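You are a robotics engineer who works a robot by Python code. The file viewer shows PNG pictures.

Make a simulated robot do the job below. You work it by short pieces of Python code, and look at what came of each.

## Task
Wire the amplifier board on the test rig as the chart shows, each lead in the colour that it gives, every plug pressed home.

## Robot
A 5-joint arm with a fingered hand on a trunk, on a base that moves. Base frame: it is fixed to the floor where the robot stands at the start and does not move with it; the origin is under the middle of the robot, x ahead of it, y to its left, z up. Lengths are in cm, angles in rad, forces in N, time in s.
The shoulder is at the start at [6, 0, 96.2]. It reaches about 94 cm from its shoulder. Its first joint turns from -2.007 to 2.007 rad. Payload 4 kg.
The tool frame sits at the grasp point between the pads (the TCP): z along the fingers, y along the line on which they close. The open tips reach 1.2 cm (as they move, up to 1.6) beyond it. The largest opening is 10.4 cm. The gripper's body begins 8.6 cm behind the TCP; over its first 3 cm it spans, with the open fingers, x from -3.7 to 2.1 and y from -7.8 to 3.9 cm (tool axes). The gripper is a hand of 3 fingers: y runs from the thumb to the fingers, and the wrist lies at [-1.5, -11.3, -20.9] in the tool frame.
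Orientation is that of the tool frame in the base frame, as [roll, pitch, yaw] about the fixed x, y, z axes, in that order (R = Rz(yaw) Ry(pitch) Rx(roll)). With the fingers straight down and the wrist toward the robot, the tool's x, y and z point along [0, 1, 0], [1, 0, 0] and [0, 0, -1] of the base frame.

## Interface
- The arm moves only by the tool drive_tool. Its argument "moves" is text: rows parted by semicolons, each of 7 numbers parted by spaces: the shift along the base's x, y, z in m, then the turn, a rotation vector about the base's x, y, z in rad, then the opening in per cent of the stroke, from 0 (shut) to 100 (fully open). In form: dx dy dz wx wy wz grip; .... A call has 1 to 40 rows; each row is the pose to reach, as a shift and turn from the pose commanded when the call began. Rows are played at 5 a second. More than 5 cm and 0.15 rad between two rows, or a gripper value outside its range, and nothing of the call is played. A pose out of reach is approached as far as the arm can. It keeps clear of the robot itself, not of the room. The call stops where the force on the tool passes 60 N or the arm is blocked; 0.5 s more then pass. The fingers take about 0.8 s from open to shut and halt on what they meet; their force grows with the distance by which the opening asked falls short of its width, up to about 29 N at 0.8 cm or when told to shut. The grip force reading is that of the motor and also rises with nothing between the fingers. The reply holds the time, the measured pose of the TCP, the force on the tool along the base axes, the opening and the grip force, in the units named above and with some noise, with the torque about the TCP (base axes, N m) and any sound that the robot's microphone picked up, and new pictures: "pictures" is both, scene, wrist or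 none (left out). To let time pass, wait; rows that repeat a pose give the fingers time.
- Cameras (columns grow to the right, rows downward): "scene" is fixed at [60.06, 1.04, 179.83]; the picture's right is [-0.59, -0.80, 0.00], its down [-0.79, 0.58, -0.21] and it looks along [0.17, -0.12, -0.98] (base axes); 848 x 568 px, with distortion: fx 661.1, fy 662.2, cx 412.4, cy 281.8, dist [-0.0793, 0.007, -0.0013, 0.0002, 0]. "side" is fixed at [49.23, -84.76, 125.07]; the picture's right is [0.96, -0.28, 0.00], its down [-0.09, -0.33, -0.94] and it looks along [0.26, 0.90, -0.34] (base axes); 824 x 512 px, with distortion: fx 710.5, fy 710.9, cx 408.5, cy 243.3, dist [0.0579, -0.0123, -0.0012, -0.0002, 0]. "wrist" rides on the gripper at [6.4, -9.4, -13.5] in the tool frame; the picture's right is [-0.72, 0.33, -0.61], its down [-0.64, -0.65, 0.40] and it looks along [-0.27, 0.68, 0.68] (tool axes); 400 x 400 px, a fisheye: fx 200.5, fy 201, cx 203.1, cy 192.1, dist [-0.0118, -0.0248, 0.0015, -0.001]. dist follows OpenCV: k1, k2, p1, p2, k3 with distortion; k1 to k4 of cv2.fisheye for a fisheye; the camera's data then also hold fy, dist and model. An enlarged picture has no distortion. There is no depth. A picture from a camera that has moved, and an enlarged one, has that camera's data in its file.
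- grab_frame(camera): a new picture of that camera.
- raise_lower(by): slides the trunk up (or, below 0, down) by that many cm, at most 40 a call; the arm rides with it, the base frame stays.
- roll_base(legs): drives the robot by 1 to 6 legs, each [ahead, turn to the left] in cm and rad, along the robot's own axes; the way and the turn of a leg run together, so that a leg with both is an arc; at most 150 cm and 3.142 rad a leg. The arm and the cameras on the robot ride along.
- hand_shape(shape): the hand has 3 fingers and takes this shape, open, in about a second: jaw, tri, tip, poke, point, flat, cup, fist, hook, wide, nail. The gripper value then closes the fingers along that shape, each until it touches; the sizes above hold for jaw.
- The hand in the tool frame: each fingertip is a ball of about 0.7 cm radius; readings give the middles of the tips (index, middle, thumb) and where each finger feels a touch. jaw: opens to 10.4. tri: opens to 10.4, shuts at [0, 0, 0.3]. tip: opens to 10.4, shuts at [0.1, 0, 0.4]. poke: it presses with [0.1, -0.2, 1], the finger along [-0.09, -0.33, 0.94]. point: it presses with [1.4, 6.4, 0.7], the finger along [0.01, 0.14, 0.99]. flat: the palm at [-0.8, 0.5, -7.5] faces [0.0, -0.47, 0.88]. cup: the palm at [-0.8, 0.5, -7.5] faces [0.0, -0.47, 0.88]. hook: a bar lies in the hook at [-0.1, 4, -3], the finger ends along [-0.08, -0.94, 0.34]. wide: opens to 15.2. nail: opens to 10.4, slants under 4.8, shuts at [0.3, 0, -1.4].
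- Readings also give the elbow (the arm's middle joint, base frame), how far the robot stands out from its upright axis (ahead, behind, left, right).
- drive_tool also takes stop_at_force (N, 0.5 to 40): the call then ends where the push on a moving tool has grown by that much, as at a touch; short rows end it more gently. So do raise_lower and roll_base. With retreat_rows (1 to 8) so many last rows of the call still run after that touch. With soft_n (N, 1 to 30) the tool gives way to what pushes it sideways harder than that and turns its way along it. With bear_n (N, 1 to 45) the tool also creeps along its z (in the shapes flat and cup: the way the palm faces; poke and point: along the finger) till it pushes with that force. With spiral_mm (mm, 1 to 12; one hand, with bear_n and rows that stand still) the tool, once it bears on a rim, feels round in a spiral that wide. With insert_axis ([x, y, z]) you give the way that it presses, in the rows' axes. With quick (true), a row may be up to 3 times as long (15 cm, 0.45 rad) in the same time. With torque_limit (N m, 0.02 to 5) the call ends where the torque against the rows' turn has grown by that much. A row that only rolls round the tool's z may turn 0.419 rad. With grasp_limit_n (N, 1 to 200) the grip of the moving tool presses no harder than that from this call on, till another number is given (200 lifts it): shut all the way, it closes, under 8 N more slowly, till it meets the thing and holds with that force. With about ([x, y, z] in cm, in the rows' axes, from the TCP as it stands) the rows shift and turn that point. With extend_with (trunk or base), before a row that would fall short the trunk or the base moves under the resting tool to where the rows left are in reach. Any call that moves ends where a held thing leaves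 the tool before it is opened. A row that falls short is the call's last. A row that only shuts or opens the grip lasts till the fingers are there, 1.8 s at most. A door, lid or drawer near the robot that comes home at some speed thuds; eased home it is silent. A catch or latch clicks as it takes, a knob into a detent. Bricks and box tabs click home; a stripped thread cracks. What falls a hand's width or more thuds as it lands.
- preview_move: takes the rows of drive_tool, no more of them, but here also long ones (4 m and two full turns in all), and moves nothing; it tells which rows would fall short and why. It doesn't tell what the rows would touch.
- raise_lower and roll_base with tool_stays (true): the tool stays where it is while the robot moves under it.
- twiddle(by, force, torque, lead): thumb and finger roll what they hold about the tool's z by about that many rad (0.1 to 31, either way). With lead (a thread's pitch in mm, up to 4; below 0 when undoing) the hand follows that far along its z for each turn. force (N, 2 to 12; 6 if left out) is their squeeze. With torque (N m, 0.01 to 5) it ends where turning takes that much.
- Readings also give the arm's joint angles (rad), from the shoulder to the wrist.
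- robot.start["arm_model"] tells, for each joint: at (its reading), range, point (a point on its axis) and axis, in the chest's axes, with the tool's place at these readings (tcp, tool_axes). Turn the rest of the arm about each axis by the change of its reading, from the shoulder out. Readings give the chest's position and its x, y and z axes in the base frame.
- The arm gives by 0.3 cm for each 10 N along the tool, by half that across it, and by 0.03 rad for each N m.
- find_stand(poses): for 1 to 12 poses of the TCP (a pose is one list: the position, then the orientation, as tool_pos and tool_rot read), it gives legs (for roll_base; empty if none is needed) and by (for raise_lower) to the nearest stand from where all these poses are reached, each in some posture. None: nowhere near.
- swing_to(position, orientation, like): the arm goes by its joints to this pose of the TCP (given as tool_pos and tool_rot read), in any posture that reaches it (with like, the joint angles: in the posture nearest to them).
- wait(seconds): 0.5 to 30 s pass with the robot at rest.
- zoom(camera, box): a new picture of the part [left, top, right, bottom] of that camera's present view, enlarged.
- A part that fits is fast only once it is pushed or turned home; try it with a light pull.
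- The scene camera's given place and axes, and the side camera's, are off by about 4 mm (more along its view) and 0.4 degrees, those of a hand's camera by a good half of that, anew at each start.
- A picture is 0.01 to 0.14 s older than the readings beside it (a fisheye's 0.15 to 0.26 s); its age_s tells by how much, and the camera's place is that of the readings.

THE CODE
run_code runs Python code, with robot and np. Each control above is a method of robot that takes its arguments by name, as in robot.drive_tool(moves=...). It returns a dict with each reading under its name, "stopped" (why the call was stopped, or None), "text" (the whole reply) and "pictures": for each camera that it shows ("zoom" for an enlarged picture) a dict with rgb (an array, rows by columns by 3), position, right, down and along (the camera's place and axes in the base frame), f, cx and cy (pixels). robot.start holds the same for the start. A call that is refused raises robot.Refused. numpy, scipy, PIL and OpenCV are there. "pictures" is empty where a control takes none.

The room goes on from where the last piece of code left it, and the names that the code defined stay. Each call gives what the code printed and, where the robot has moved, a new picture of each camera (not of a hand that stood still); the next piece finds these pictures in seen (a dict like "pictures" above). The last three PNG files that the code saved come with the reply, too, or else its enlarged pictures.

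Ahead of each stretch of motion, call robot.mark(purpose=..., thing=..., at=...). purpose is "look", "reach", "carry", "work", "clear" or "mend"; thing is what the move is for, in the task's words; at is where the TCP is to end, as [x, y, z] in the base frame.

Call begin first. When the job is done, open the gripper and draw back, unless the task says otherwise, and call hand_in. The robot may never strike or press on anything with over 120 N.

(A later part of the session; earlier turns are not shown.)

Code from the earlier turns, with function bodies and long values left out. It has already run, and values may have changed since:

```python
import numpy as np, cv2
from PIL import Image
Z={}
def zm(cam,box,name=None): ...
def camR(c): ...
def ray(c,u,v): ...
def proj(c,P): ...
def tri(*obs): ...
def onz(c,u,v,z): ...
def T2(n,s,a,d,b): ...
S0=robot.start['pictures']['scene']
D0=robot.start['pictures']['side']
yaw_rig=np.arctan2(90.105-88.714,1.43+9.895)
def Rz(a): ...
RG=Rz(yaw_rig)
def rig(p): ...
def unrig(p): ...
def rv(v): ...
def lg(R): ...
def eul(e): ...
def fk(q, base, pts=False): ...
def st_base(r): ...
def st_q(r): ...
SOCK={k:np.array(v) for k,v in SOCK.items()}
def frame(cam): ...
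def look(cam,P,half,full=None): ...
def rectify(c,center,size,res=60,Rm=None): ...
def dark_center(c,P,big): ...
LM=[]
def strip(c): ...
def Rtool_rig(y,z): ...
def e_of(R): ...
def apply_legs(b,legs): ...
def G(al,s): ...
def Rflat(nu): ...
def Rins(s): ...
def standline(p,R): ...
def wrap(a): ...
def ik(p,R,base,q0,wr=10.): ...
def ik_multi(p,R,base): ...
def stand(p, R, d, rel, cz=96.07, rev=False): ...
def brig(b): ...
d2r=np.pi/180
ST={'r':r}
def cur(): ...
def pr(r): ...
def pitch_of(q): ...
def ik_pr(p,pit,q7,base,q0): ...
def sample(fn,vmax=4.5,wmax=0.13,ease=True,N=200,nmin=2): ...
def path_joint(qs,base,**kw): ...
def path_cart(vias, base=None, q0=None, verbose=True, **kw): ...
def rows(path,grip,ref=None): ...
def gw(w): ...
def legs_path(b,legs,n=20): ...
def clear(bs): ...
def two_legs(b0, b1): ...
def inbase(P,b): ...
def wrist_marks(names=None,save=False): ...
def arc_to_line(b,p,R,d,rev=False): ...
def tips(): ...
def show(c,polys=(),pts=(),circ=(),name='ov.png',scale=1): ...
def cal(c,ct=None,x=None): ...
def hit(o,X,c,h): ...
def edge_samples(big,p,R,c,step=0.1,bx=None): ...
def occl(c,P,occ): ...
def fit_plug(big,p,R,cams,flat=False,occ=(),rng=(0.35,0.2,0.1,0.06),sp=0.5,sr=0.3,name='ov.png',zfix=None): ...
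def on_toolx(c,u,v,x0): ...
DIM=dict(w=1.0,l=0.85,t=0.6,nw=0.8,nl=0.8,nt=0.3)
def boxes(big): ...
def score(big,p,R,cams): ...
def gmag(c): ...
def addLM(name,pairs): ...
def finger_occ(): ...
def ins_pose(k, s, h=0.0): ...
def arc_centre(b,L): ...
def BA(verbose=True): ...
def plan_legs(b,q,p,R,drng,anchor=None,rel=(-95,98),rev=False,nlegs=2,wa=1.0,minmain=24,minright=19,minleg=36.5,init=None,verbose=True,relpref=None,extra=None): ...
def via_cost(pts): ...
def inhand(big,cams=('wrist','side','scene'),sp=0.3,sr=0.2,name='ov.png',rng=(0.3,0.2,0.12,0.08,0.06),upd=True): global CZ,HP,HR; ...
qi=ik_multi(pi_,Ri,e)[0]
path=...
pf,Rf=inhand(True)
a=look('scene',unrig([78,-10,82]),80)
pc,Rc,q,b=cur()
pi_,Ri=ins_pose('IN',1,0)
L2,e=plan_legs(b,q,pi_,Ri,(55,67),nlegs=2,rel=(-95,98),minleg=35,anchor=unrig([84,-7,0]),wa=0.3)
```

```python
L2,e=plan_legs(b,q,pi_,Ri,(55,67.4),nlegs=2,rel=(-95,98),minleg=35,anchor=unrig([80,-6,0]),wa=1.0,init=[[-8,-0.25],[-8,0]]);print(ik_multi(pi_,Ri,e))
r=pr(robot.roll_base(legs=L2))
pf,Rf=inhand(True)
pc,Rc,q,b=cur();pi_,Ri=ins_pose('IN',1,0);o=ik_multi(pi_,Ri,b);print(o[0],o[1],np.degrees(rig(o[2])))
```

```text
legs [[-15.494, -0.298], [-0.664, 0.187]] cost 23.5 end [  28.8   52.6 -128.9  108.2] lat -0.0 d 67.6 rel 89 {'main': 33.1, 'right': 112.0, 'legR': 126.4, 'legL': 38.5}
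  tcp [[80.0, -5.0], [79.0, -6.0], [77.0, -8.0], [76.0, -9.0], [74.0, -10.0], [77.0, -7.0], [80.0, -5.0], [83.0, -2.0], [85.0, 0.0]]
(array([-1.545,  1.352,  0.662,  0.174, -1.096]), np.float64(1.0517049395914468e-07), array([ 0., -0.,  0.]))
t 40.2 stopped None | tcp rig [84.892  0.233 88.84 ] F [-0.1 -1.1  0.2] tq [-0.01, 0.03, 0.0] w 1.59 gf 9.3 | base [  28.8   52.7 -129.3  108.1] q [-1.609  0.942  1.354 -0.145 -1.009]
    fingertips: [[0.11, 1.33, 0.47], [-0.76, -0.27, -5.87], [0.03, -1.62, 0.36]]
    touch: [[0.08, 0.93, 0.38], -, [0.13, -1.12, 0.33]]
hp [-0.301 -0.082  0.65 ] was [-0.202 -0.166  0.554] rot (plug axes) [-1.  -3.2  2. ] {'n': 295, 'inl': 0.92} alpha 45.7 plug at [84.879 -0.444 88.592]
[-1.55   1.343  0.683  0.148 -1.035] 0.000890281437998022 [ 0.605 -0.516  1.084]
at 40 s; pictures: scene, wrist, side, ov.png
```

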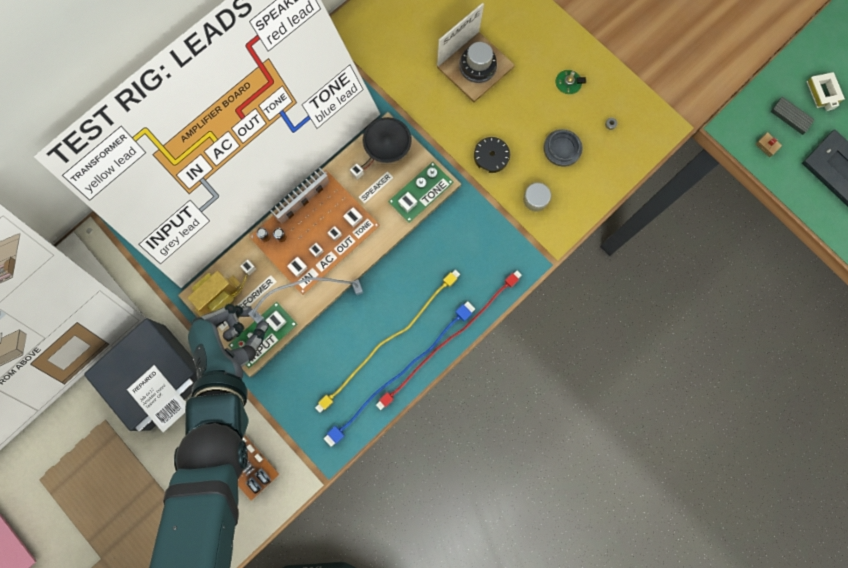

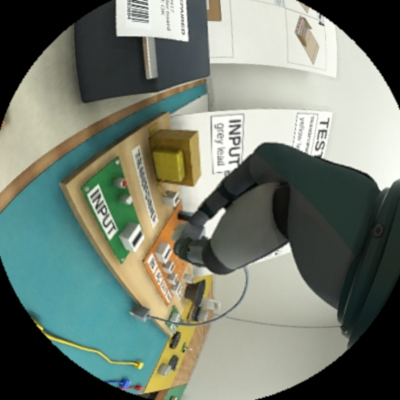

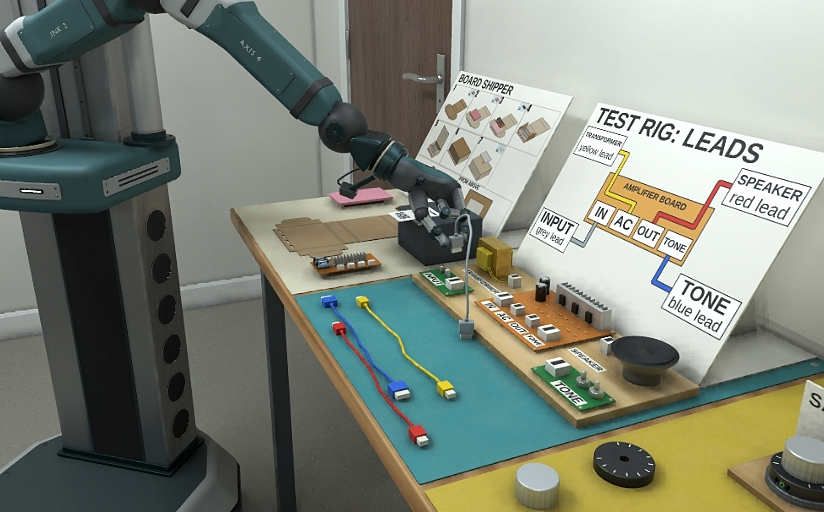

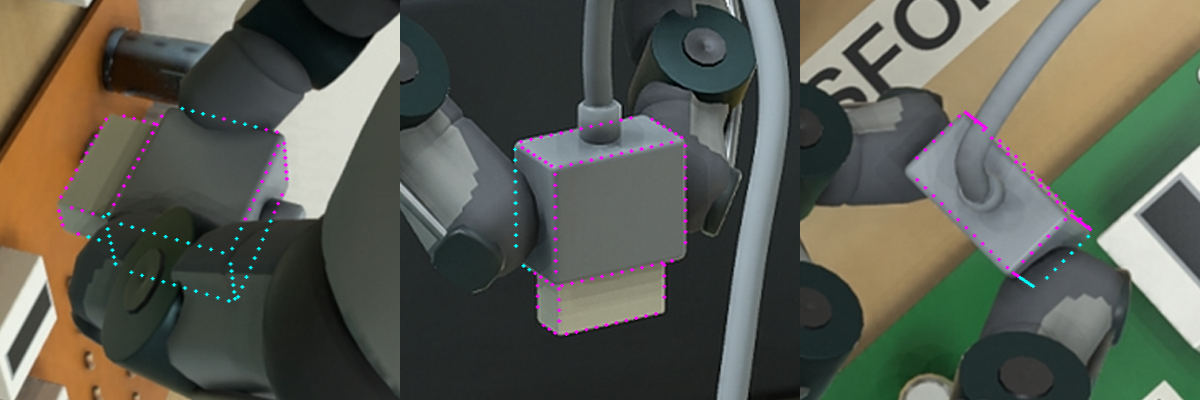

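```python
CMD={}
def go(path,grip,ref=None,**kw):
    r=pr(robot.drive_tool(moves=rows(path,grip,ref),**kw))
    CMD['p'],CMD['R']=path[-1];CMD['ok']=r['stopped'] is None
    return r
def cmdref(): return (CMD['p'],CMD['R']) if CMD.get('ok') else None
def plug_err(k,s,pf,Rf):
    tip=pf+Rf[:,1]*(DIM['l']+DIM['nl']);e=rig(tip-SOCK[k]);a=np.degrees(rig(lg(Rf@Rins(s).T)))
    print('nose tip from slot',e,'tilt/yaw',a.round(1));return e,a
ph,Rh=ins_pose('IN',1,1.4)
path=path_cart([(ph+unrig([-0.5,1.5,1.3]),None),(ph,Rh)],vmax=2.0)
r=go(path,0)
pf,Rf=inhand(True);plug_err('IN',1,pf,Rf)
```

```text
via [88.218 -8.841 85.438] q [-1.55   1.313  0.702  0.16  -1.035] err 0.0 [ 0.6 -0.5  1.1]
t 42.1 stopped None | tcp rig [88.114 -8.969 85.32 ] F [-0.3  0.   0.9] tq [-0.01, 0.02, 0.0] w 1.51 gf 9.2 | base [  28.8   52.7 -129.3  108.1] q [-1.548  1.311  0.705  0.161 -1.038]
    fingertips: [[0.11, 1.33, 0.47], [-0.76, -0.27, -5.87], [0.03, -1.62, 0.36]]
    touch: [[0.04, 0.91, 0.42], -, [0.16, -1.1, 0.28]]
    joints allow a turn about the tool's z of: [0.0, 0.0]
hp [-0.25   0.028  0.411] was [-0.301 -0.082  0.65 ] rot (plug axes) [ 0.9 -1.   3.1] {'n': 283, 'inl': 0.86} alpha 46.6 plug at [88.164 -9.435 85.207]
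nose tip from slot [-0.071  0.12   0.619] tilt/yaw [1.3 2.8 2. ]
at 42 s; pictures: scene, wrist, side, ov.png
```

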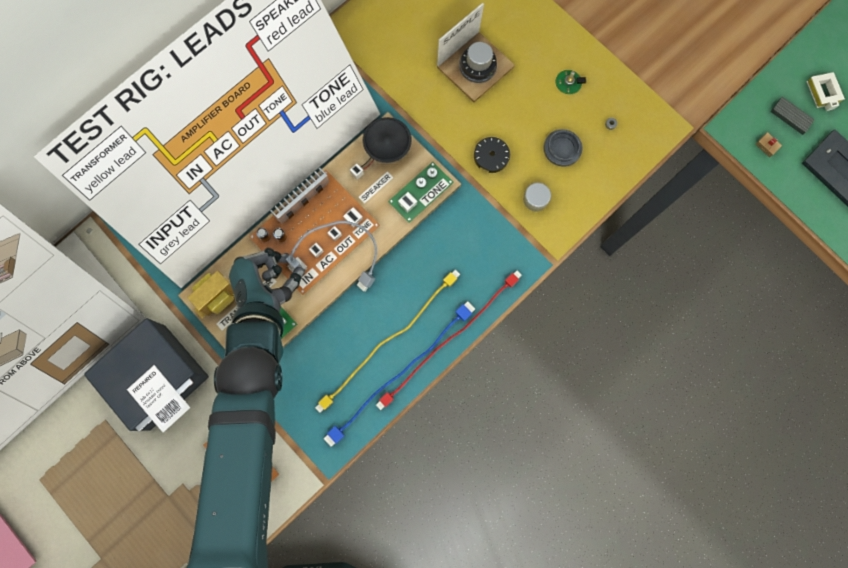

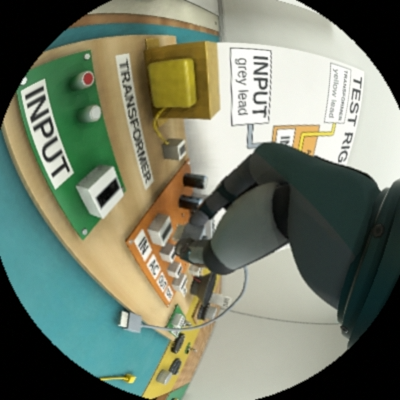

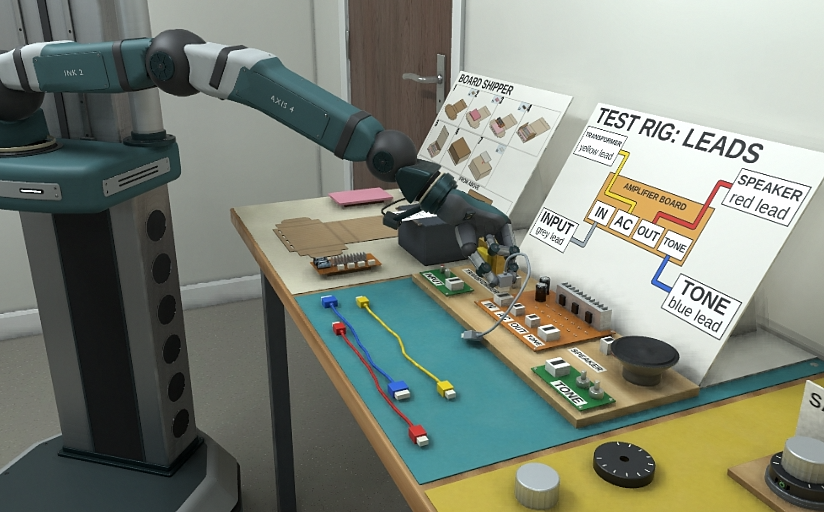

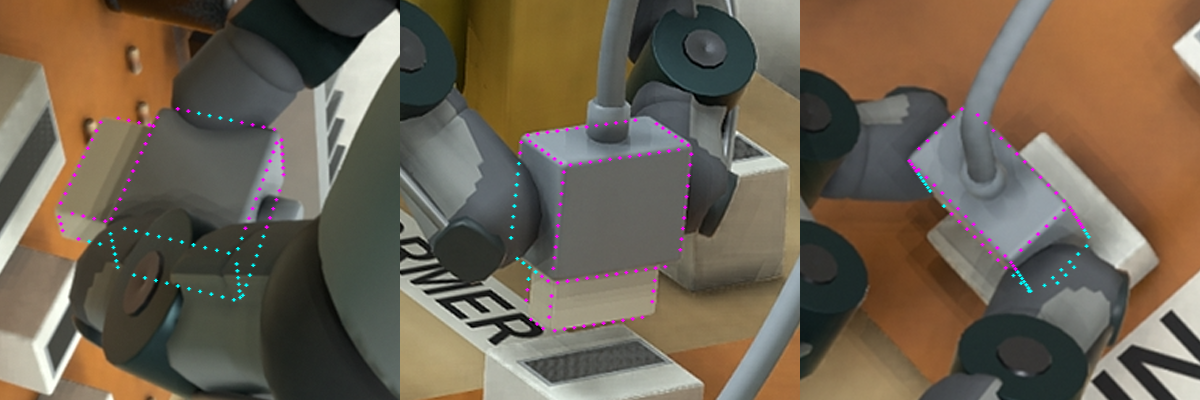

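```python
def sock2(k):
    return tri(*[(cal(l[2],l[1]),l[3],l[4]) for l in LM if l[0]==k and l[1] in('scene','side')])
print(rig(sock2('IN')[0]),sock2('IN')[1],rig(SOCK['IN']))
pf,Rf=inhand(True,('side','scene'),rng=(0.2,0.12,0.08,0.06));e,a=plug_err('IN',1,pf,Rf)
print(ST['r']['t'],robot.grab_frame(camera='side')['text'])
```

```text
[88.154 -9.514 82.94 ] [0.004, 0.004] [88.154 -9.518 82.943]
hp [-0.268  0.038  0.4  ] was [-0.25   0.028  0.411] rot (plug axes) [ 0.3  0.1 -1.6] {'n': 208, 'inl': 0.92} alpha 46.9 plug at [88.174 -9.439 85.228]
nose tip from slot [-0.015  0.125  0.639] tilt/yaw [1.6 1.2 1.9]
42.1 taken
at 42 s; pictures: ov.png
```

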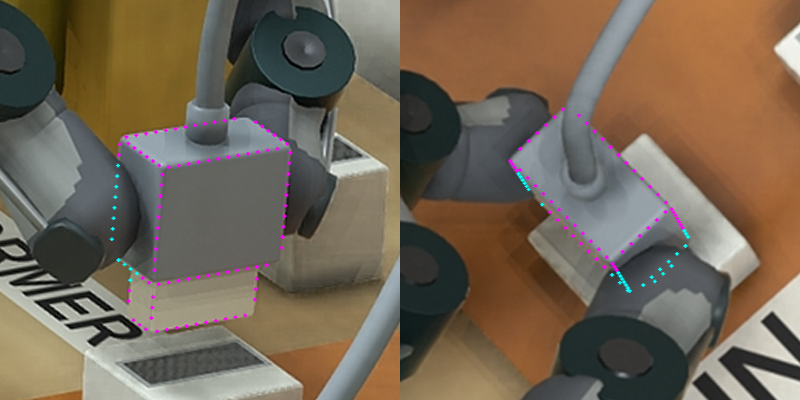

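```python
def shifts(lst,grip=0,**kw):
    mv='; '.join(' '.join('%.5f'%v for v in np.r_[unrig(d)/100,0,0,0])+' %.1f'%g for d,g in zip(lst,np.broadcast_to(grip,(len(lst),))))
    CMD['ok']=False
    return pr(robot.drive_tool(moves=mv,**kw))
robot.mark(purpose='work',thing='grey lead, plug into socket IN',at=[float(v) for v in ins_pose('IN',1,0)[0]])
r=shifts([[-e[0],-e[1],-z] for z in (0.15,0.35,0.5,0.65,0.8,0.95,1.1,1.25,1.4,1.55)],stop_at_force=6)
pf,Rf=inhand(True,('side','scene'),rng=(0.3,0.2,0.12,0.08,0.06));e,a=plug_err('IN',1,pf,Rf)
Image.fromarray(CZ['side']['rgb']).save('a.png')
```

```text
t 44.5 stopped stopped in row 10: the force on the tool changed by as much as was asked; the commanded pose now lies on the row's line, as far along as the tool got | tcp rig [88.332 -9.076 84.47 ] F [-1.   0.6  1.4] tq [0.0, 0.03, -0.01] w 1.38 gf 20.2 | base [  28.8   52.7 -129.3  108.1] q [-1.548  1.339  0.677  0.159 -1.04 ]
    fingertips: [[0.11, 1.33, 0.47], [-0.76, -0.27, -5.87], [0.0, -1.53, 0.31]]
    touch: [[-0.13, 0.89, 0.44], -, [0.04, -1.08, 0.28]]
    joints allow a turn about the tool's z of: [0.0, 0.0]
    stopped in row 10: the force on the tool changed by as much as was asked; the commanded pose now lies on the row's line, as far along as the tool got
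hp [-0.27  -0.115  0.437] was [-0.268  0.038  0.4  ] rot (plug axes) [2.1 0.5 0.7] {'n': 203, 'inl': 0.95} alpha 49.0 plug at [88.242 -9.582 84.355]
nose tip from slot [ 0.031  0.043 -0.231] tilt/yaw [3.7 1.9 1.5]
at 45 s; pictures: scene, wrist, side, ov.png, a.png
```

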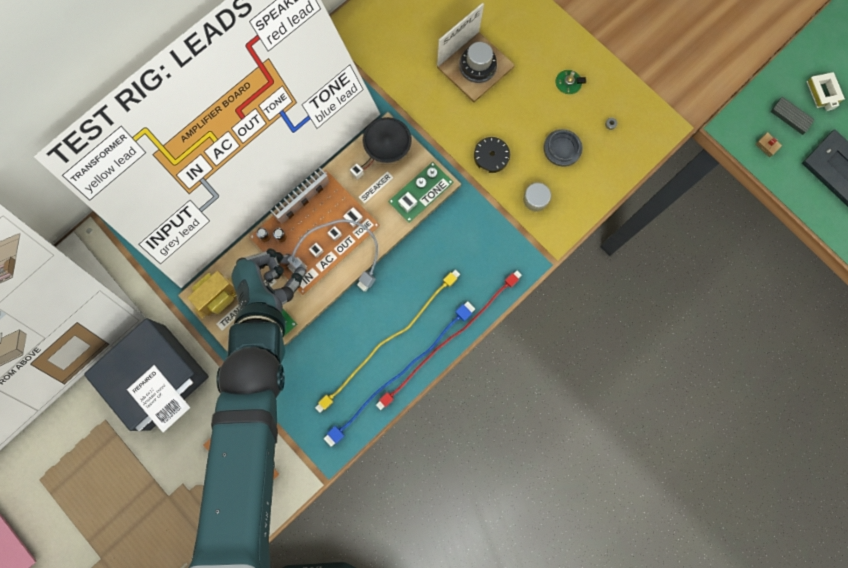

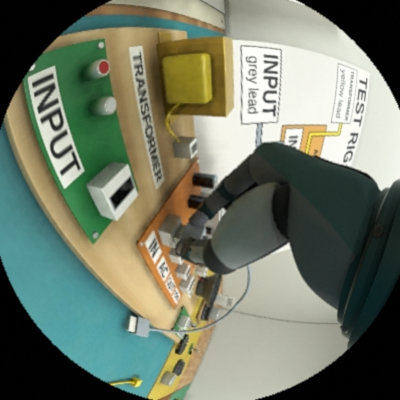

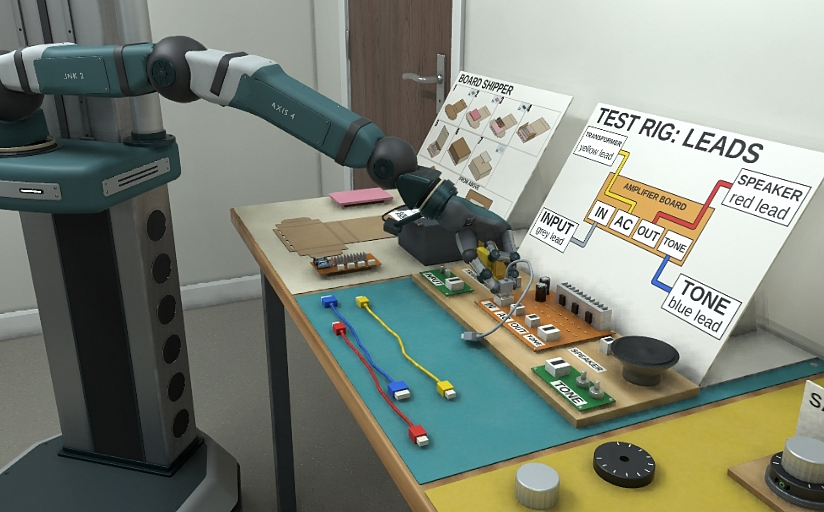

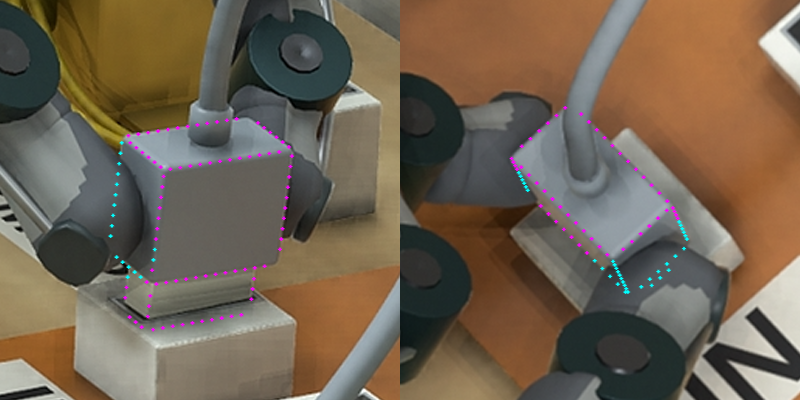

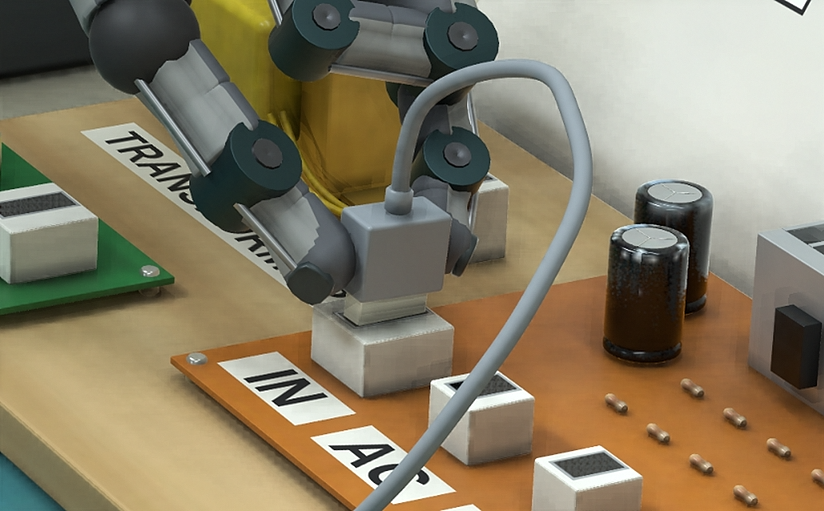

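```python
r=shifts([[-0.04,0.06,-z] for z in (0.15,0.3,0.45,0.6,0.75,0.9,1.05,1.2,1.35)],stop_at_force=18)
pf,Rf=inhand(True,('side','scene'),rng=(0.3,0.2,0.12,0.08,0.06));e,a=plug_err('IN',1,pf,Rf)
Image.fromarray(CZ['side']['rgb']).save('a.png')
```

```text
t 46.6 stopped None | tcp rig [88.118 -9.02  83.78 ] F [-1.4  1.4 10.3] tq [-0.05, -0.04, -0.03] w 1.29 gf 20.2 | base [  28.8   52.8 -129.3  108.1] q [-1.548  1.351  0.681  0.14  -1.04 ]
    fingertips: [[0.11, 1.33, 0.47], [-0.76, -0.27, -5.87], [0.08, -1.49, 0.23]]
    touch: [[0.02, 0.97, 0.32], -, [-0.01, -1.0, 0.3]]
    joints allow a turn about the tool's z of: [0.0, 0.0]
    heard: snap
hp [-0.319  0.076  0.315] was [-0.27  -0.115  0.437] rot (plug axes) [-4.4  1.2 -0.8] {'n': 193, 'inl': 0.9} alpha 44.5 plug at [88.215 -9.464 83.786]
nose tip from slot [ 0.037  0.028 -0.804] tilt/yaw [-0.9  0.9  0.3]
at 47 s; pictures: scene, wrist, side, ov.png, a.png
```

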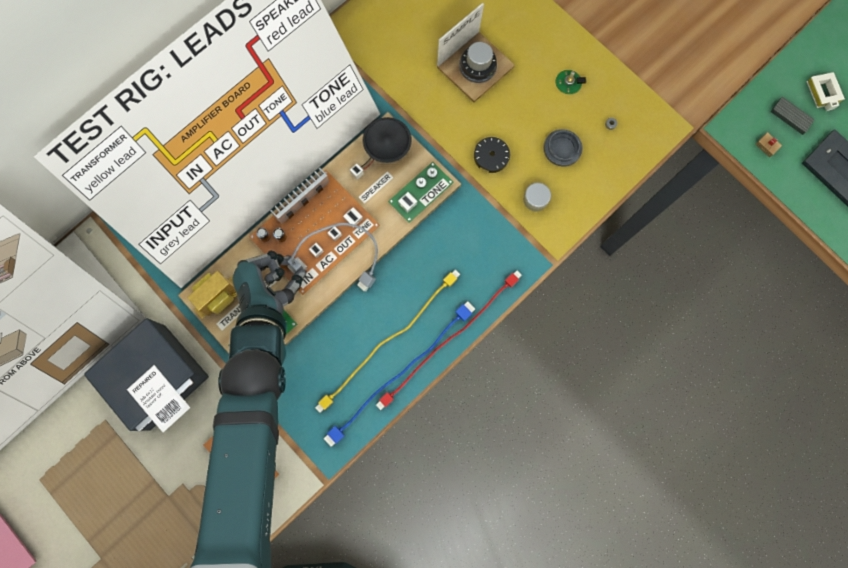

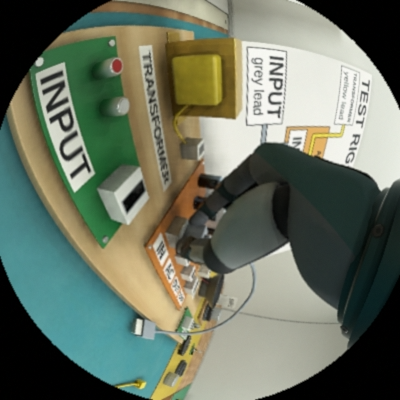

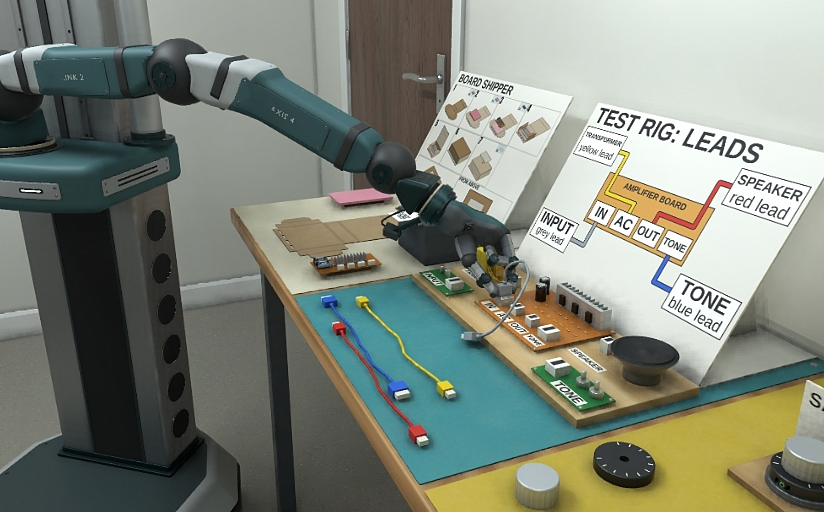

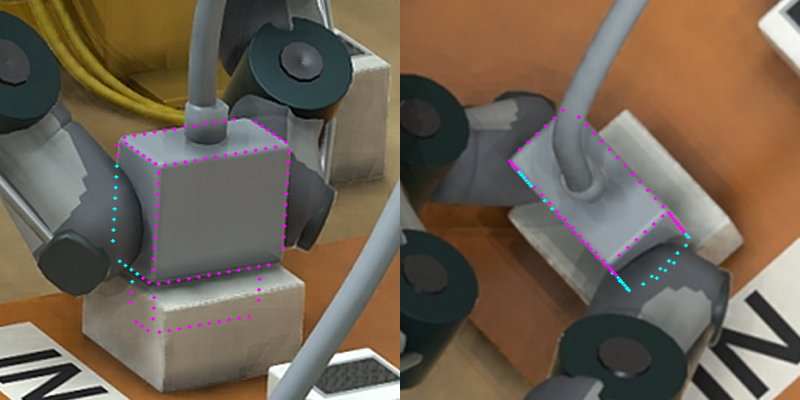

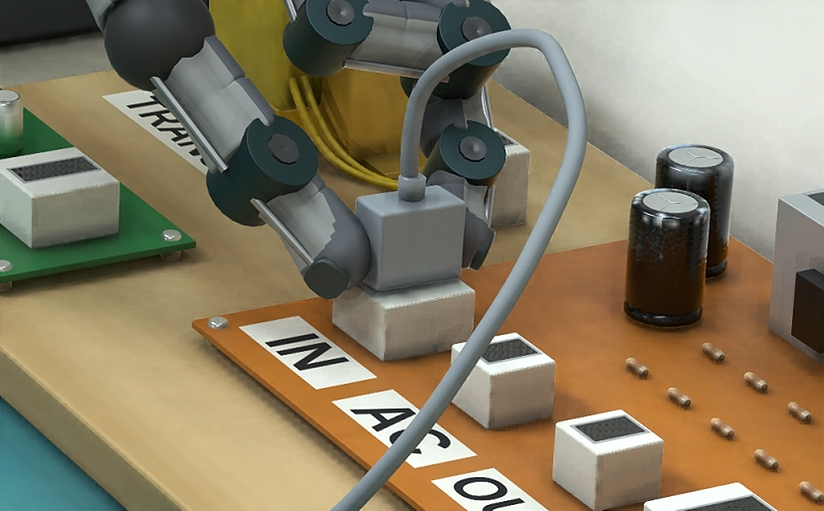

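```python
r=shifts([[0,0,z] for z in (0.3,0.6,0.75,0.85,0.85,0.85)])
pf,Rf=inhand(True,('side','scene'),rng=(0.2,0.12,0.08,0.06),name=None);e,a=plug_err('IN',1,pf,Rf)
Pg=tri((cal(S0,'scene'),366,282),(cal(D0,'side'),470,336));print(rig(Pg[0]),Pg[1])
zS=look('scene',Pg[0],60);zD=look('side',Pg[0],58);zW=look('wrist',Pg[0],30)
```

```text
t 48.2 stopped None | tcp rig [88.16  -9.005 83.99 ] F [-0.2 -0.2 -0.9] tq [0.02, 0.0, 0.0] w 1.49 gf 8.6 | base [  28.9   52.7 -129.3  108.2] q [-1.548  1.346  0.675  0.152 -1.04 ]
    mean force: [-0.6, 0.03, 0.11]
    fingertips: [[0.12, 1.23, 0.42], [-0.76, -0.27, -5.87], [0.29, -1.68, 0.35]]
    touch: [[0.1, 0.94, 0.45], -, [0.22, -1.12, 0.31]]
    joints allow a turn about the tool's z of: [0.0, 0.0]
hp [-0.387 -0.021  0.274] was [-0.319  0.076  0.315] rot (plug axes) [-0.3  1.3 -2.5] {'n': 172, 'inl': 0.84} alpha 44.2 plug at [88.163 -9.472 84.072]
nose tip from slot [ 0.045  0.015 -0.518] tilt/yaw [-1.1 -1.3 -1. ]
[ 79.52  -15.652  81.066] [0.035, 0.035]
at 48 s; pictures: scene, wrist, side, 194_zoom.png, 196_zoom.png, 198_zoom.png
```

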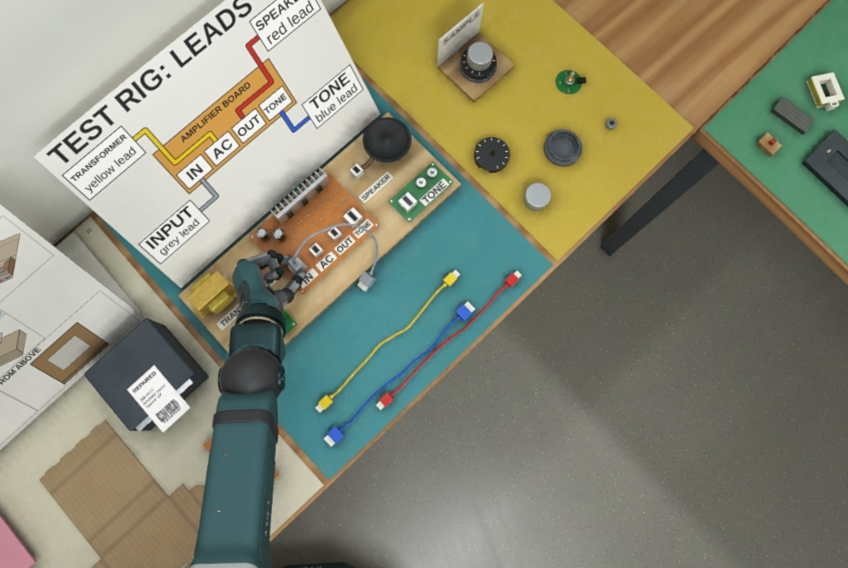

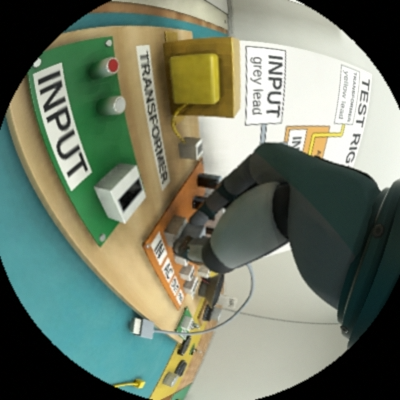

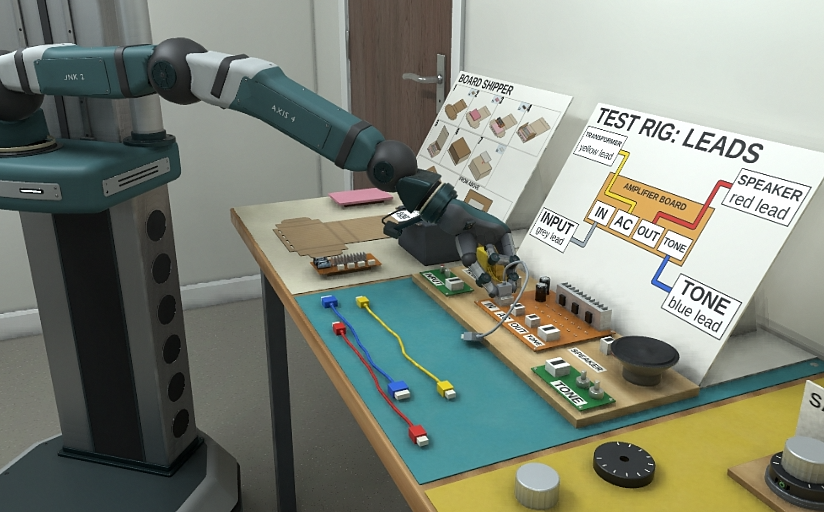

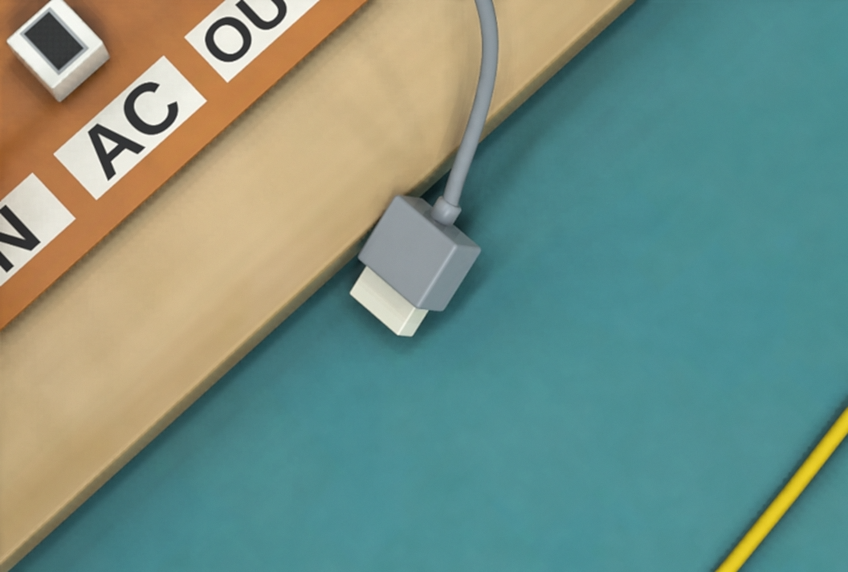

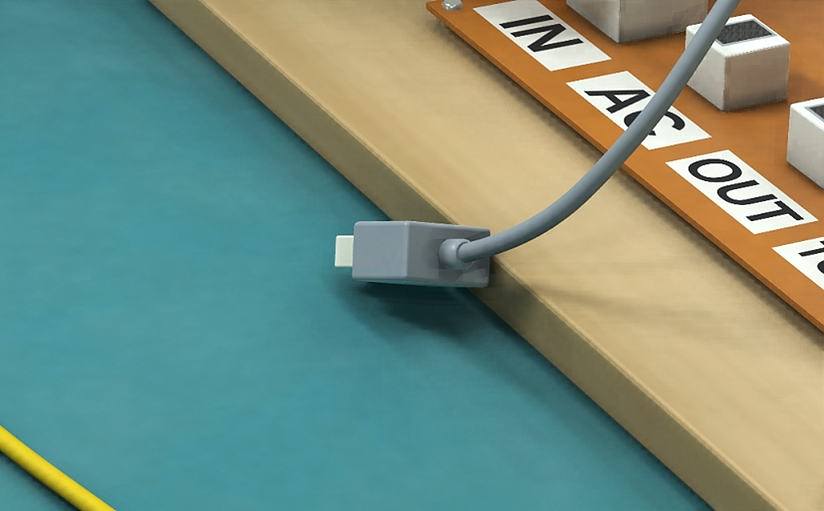

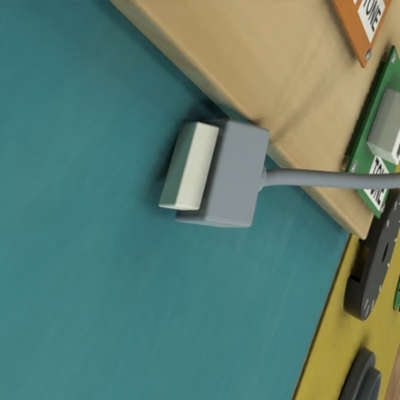

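```python
pf,Rf=inhand(True,('side','scene'),rng=(0.2,0.12,0.08,0.06));e,a=plug_err('IN',1,pf,Rf)
Image.fromarray(CZ['side']['rgb']).save('a.png');print(ST['r']['text'])
```

```text
hp [-0.364 -0.063  0.297] was [-0.387 -0.021  0.274] rot (plug axes) [ 0.3 -0.1 -3.3] {'n': 175, 'inl': 0.83} alpha 44.4 plug at [88.121 -9.474 84.04 ]
nose tip from slot [ 0.099  0.02  -0.545] tilt/yaw [-0.8 -4.6 -0.8]
t: 48.2
tool_pos: [88.6, 1.81, 83.99]
tool_rot: [-3.125, 0.79, 1.754]
force: [-0.2, -0.2, -0.9]
mean force: [-0.6, 0.03, 0.11]
torque: [0.02, 0.0, 0.0]
width: 1.49
gripper_force: 8.6
shape: tip
fingertips: [[0.12, 1.23, 0.42], [-0.76, -0.27, -5.87], [0.29, -1.68, 0.35]]
touch: [[0.1, 0.94, 0.45], -, [0.22, -1.12, 0.31]]
joint angles: [-1.548, 1.346, 0.0, 0.675, 0.0, 0.152, -1.04]
elbow: [47.59, 32.0, 112.06]
joints allow a turn about the tool's z of: [0.0, 0.0]
trunk travel left (down, up): [-59.4, 39.6]
robot x, y, heading: [22.12, 55.84, -2.133]
stands out: [28.6, 28.6, 87.3, 32.6]
chest position: [22.22, 55.83, 108.22]
chest axes: [[-0.5346, -0.8451, -0.0001], [0.8451, -0.5346, -0.0004], [0.0003, -0.0003, 1.0]]
at 48 s; pictures: ov.png, a.png
```

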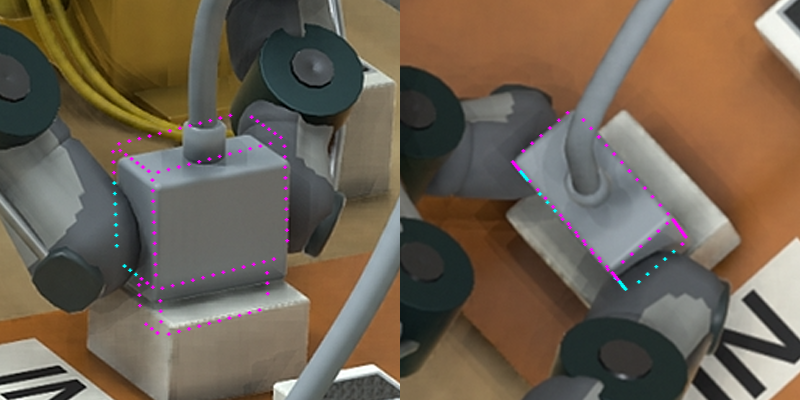

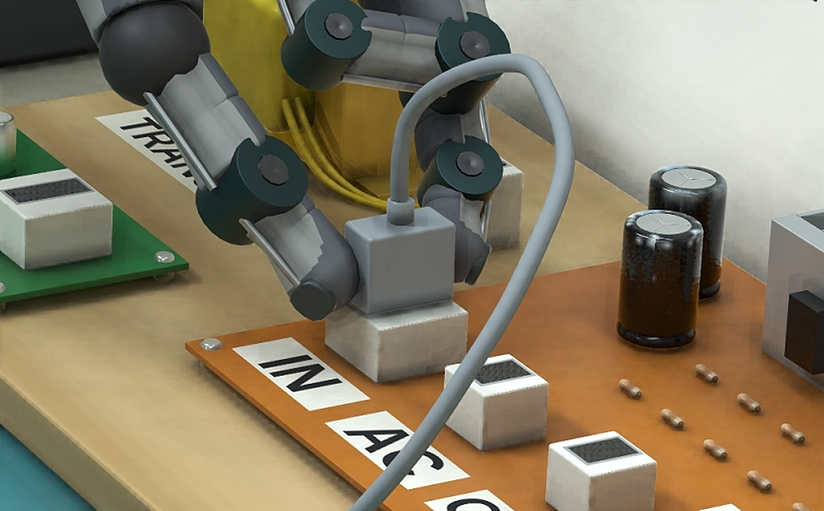

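```python
r=shifts([[0,0,z] for z in (0.08,0.16,0.16,0.16,0.16)])
Image.fromarray(look('side',SOCK['IN']+[0,0,1],58)['rgb']).save('a.png')
def frame_from(n,w):
    n=np.array(n,float);n/=np.linalg.norm(n);w=np.array(w,float);w-=n*(w@n);w/=np.linalg.norm(w);return np.c_[w,n,np.cross(w,n)]
cS,cD=cal(zS),cal(zD)
A=tri((cS,480,248),(cD,408,222));B=tri((cS,443,309),(cD,352,283));C=tri((cS,421,307),(cD,354,222));Dd=tri((cS,458,229),(cD,408,222));E=tri((cS,447,210),(cD,450,251));F=tri((cS,403,335),(cD,335,236))
for x in (A,B,C,Dd,E,F): print(rig(x[0]),x[1])
def fit_search(big,p,Rs,cams,occ=(),name='ov.png',flat=False,jit=0.25,n=6,**kw):
    cg=[(c,gmag(c)) for c in cams];best=None;rs=np.random.RandomState(1)
    for R in Rs:
        for i in range(n):
            o=fit_plug(big,p+(rs.randn(3)*jit*([1,1,0] if flat else 1) if i else 0),R,cams,occ=occ,name=None,flat=flat,**kw);sc=score(big,o[0],o[1],cg)
            if best is None or sc>best[0]: best=(sc,o)
    o=fit_plug(big,best[1][0],best[1][1],cams,occ=occ,name=name,rng=(0.08,0.06),flat=flat,**{k:v for k,v in kw.items() if k!='rng'})
    R=RG.T@o[1];print('score',round(best[0],2),'centre',rig(o[0]),'w',R[:,0],'n',R[:,1],'u',R[:,2],'nu',round(np.degrees(np.arctan2(R[1,1],R[0,1])),1),o[2]);return o[:2]
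Rs=[RG@frame_from([np.cos(105*d2r),np.sin(105*d2r),-t],[1,0.27,s]) for t in (0.2,0.45) for s in (0,-0.3)]
pR,RR=fit_search(True,Pg[0],Rs,[cS,cD,cal(zW)],n=2)
```

```text
t 49.7 stopped None | tcp rig [88.204 -9.141 84.17 ] F [-0.9 -2.1 -1.1] tq [-0.02, 0.02, -0.06] w 1.28 gf 20.0 | base [  28.9   52.7 -129.3  108.2] q [-1.548  1.346  0.672  0.154 -1.038]
    mean force: [-1.34, -1.36, -2.09]
    fingertips: [[0.52, 1.3, 0.43], [-0.76, -0.27, -5.87], [0.38, -1.45, 0.38]]
    touch: [[0.5, 0.89, 0.43], -, [0.31, -1.16, 0.4]]
    joints allow a turn about the tool's z of: [0.0, 0.0]
[ 78.775 -17.019  82.387] [0.127, 0.127]
[ 78.546 -15.66   80.55 ] [0.021, 0.021]
[ 78.731 -15.258  81.588] [0.008, 0.008]
[ 79.164 -16.86   82.295] [0.145, 0.145]
[ 79.851 -17.076  81.642] [0.058, 0.058]
[ 78.667 -14.616  81.001] [0.019, 0.019]
score 13.38 centre [ 79.731 -16.076  81.093] w [ 0.949  0.065 -0.308] n [-0.189  0.9   -0.392] u [0.252 0.43  0.867] nu 101.9 {'n': 410, 'inl': 0.88}
at 50 s; pictures: scene, wrist, side, a.png, ov.png
```

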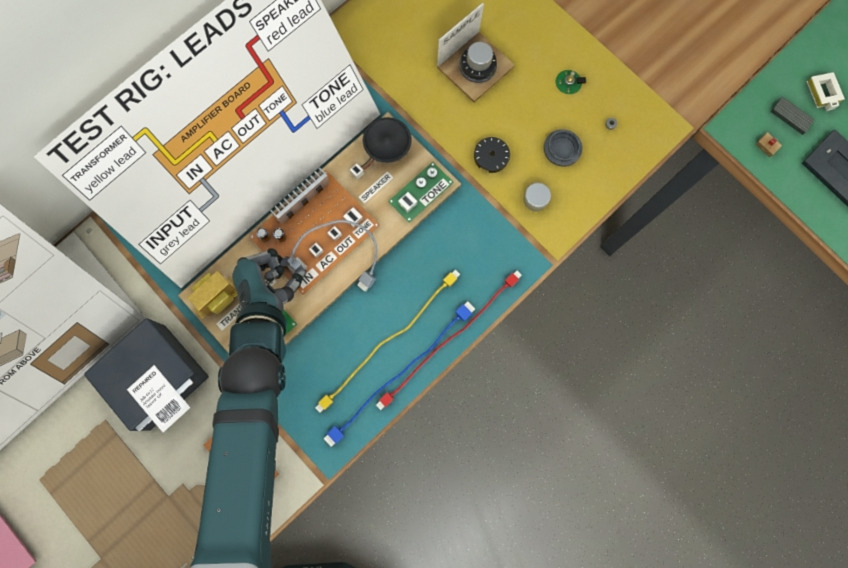

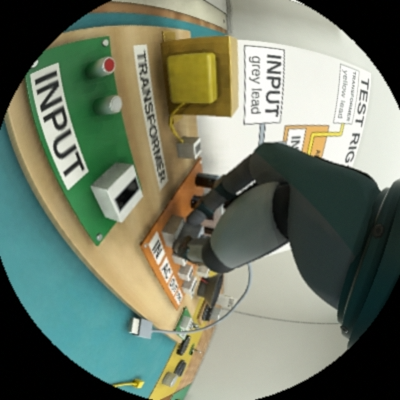

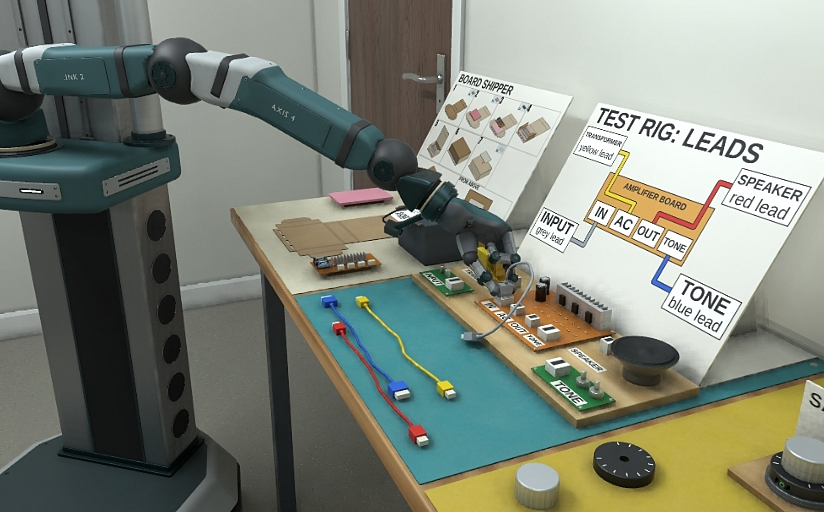

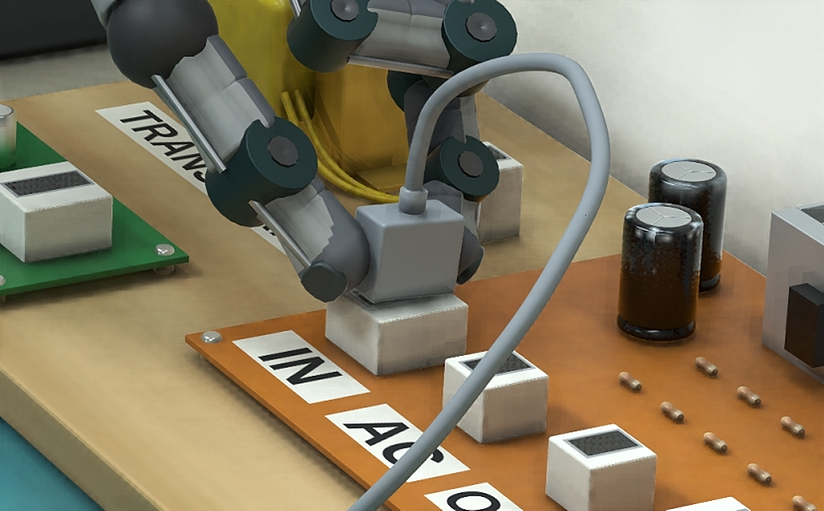

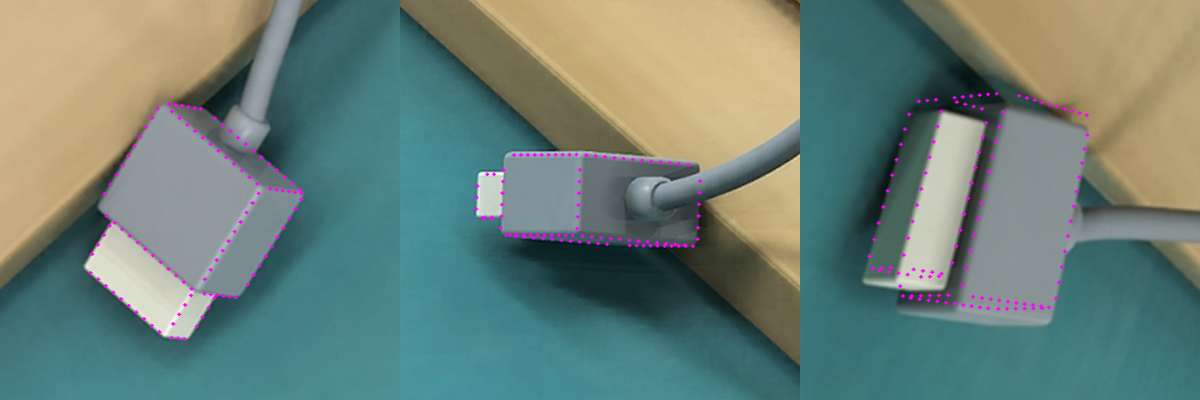

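```python
pc,Rc,q,b=cur()
robot.mark(purpose='clear',thing='grey lead, plug in socket IN',at=[float(v) for v in pc-4*Rc[:,2]])
path=[(pc+[0,0,-0.15],Rc)]*3+[(pc-Rc[:,2]*s,Rc) for s in (0.6,1.6,2.8,4)]
r=go(path,[gw(2.5),gw(3.3),gw(3.3),gw(3.3),gw(3.3),gw(3.3),gw(3.3)])
print(rig(onz(cS,400,200,81.2)),rig(onz(cS,500,108,81.2)),rig(tri((cal(Z['s_right']),810,279),(cal(Z['d_grey']),680,251))[0]))
Rk=Rtool_rig([1,0,0],[0,-np.sin(50*d2r),-np.cos(50*d2r)])
idx=np.array([0,2.35,0.39])
tg=unrig([82.1,-16.15,83.6])-Rk@idx
robot.mark(purpose='mend',thing='grey lead, free plug lying against the rig',at=[float(v) for v in tg])
path=path_cart([(unrig([81.5,-9.5,87]),None),(tg,Rk)],vmax=2.5)
r=go(path,gw(3.3))
print([rig(t) for t in tips()])
zS=look('scene',pR,60);zD=look('side',pR+[0,0,1],58)
```

```text
t 52.1 stopped None | tcp rig [88.006 -6.155 86.89 ] F [-0.9  0.1 -0.7] tq [-0.02, 0.02, 0.01] w 3.07 gf 0.1 | base [  28.9   52.7 -129.3  108.2] q [-1.571  1.19   0.904  0.08  -1.025]
    fingertips: [[0.02, 2.42, 0.57], [-0.91, -0.41, -4.82], [-0.01, -2.52, 0.25]]
    joints allow a turn about the tool's z of: [0.0, 0.0]
[ 80.859 -16.556  81.2  ] [ 80.887 -19.527  81.2  ] [ 80.988 -37.22   81.165]
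via [ 79.75  -15.851  83.851] q [-1.424  1.276  0.868 -0.034 -1.124] err 0.0 [-0.7  0.8 -1.6]
t 54.3 stopped None | tcp rig [ 79.744 -16.082  84.02 ] F [ 0.8  0.  -0.4] tq [0.03, -0.05, -0.02] w 3.07 gf 0.1 | base [  28.9   52.7 -129.3  108.2] q [-1.422  1.272  0.866 -0.03  -1.124]
    fingertips: [[0.02, 2.42, 0.57], [-0.91, -0.41, -4.82], [-0.01, -2.52, 0.25]]
    joints allow a turn about the tool's z of: [0.0, 0.0]
[array([ 82.144, -16.586,  83.611]), array([ 79.486, -12.917,  87.782]), array([ 77.217, -16.201,  83.904])]
at 54 s; pictures: scene, wrist, side, 211_zoom.png, 213_zoom.png
```

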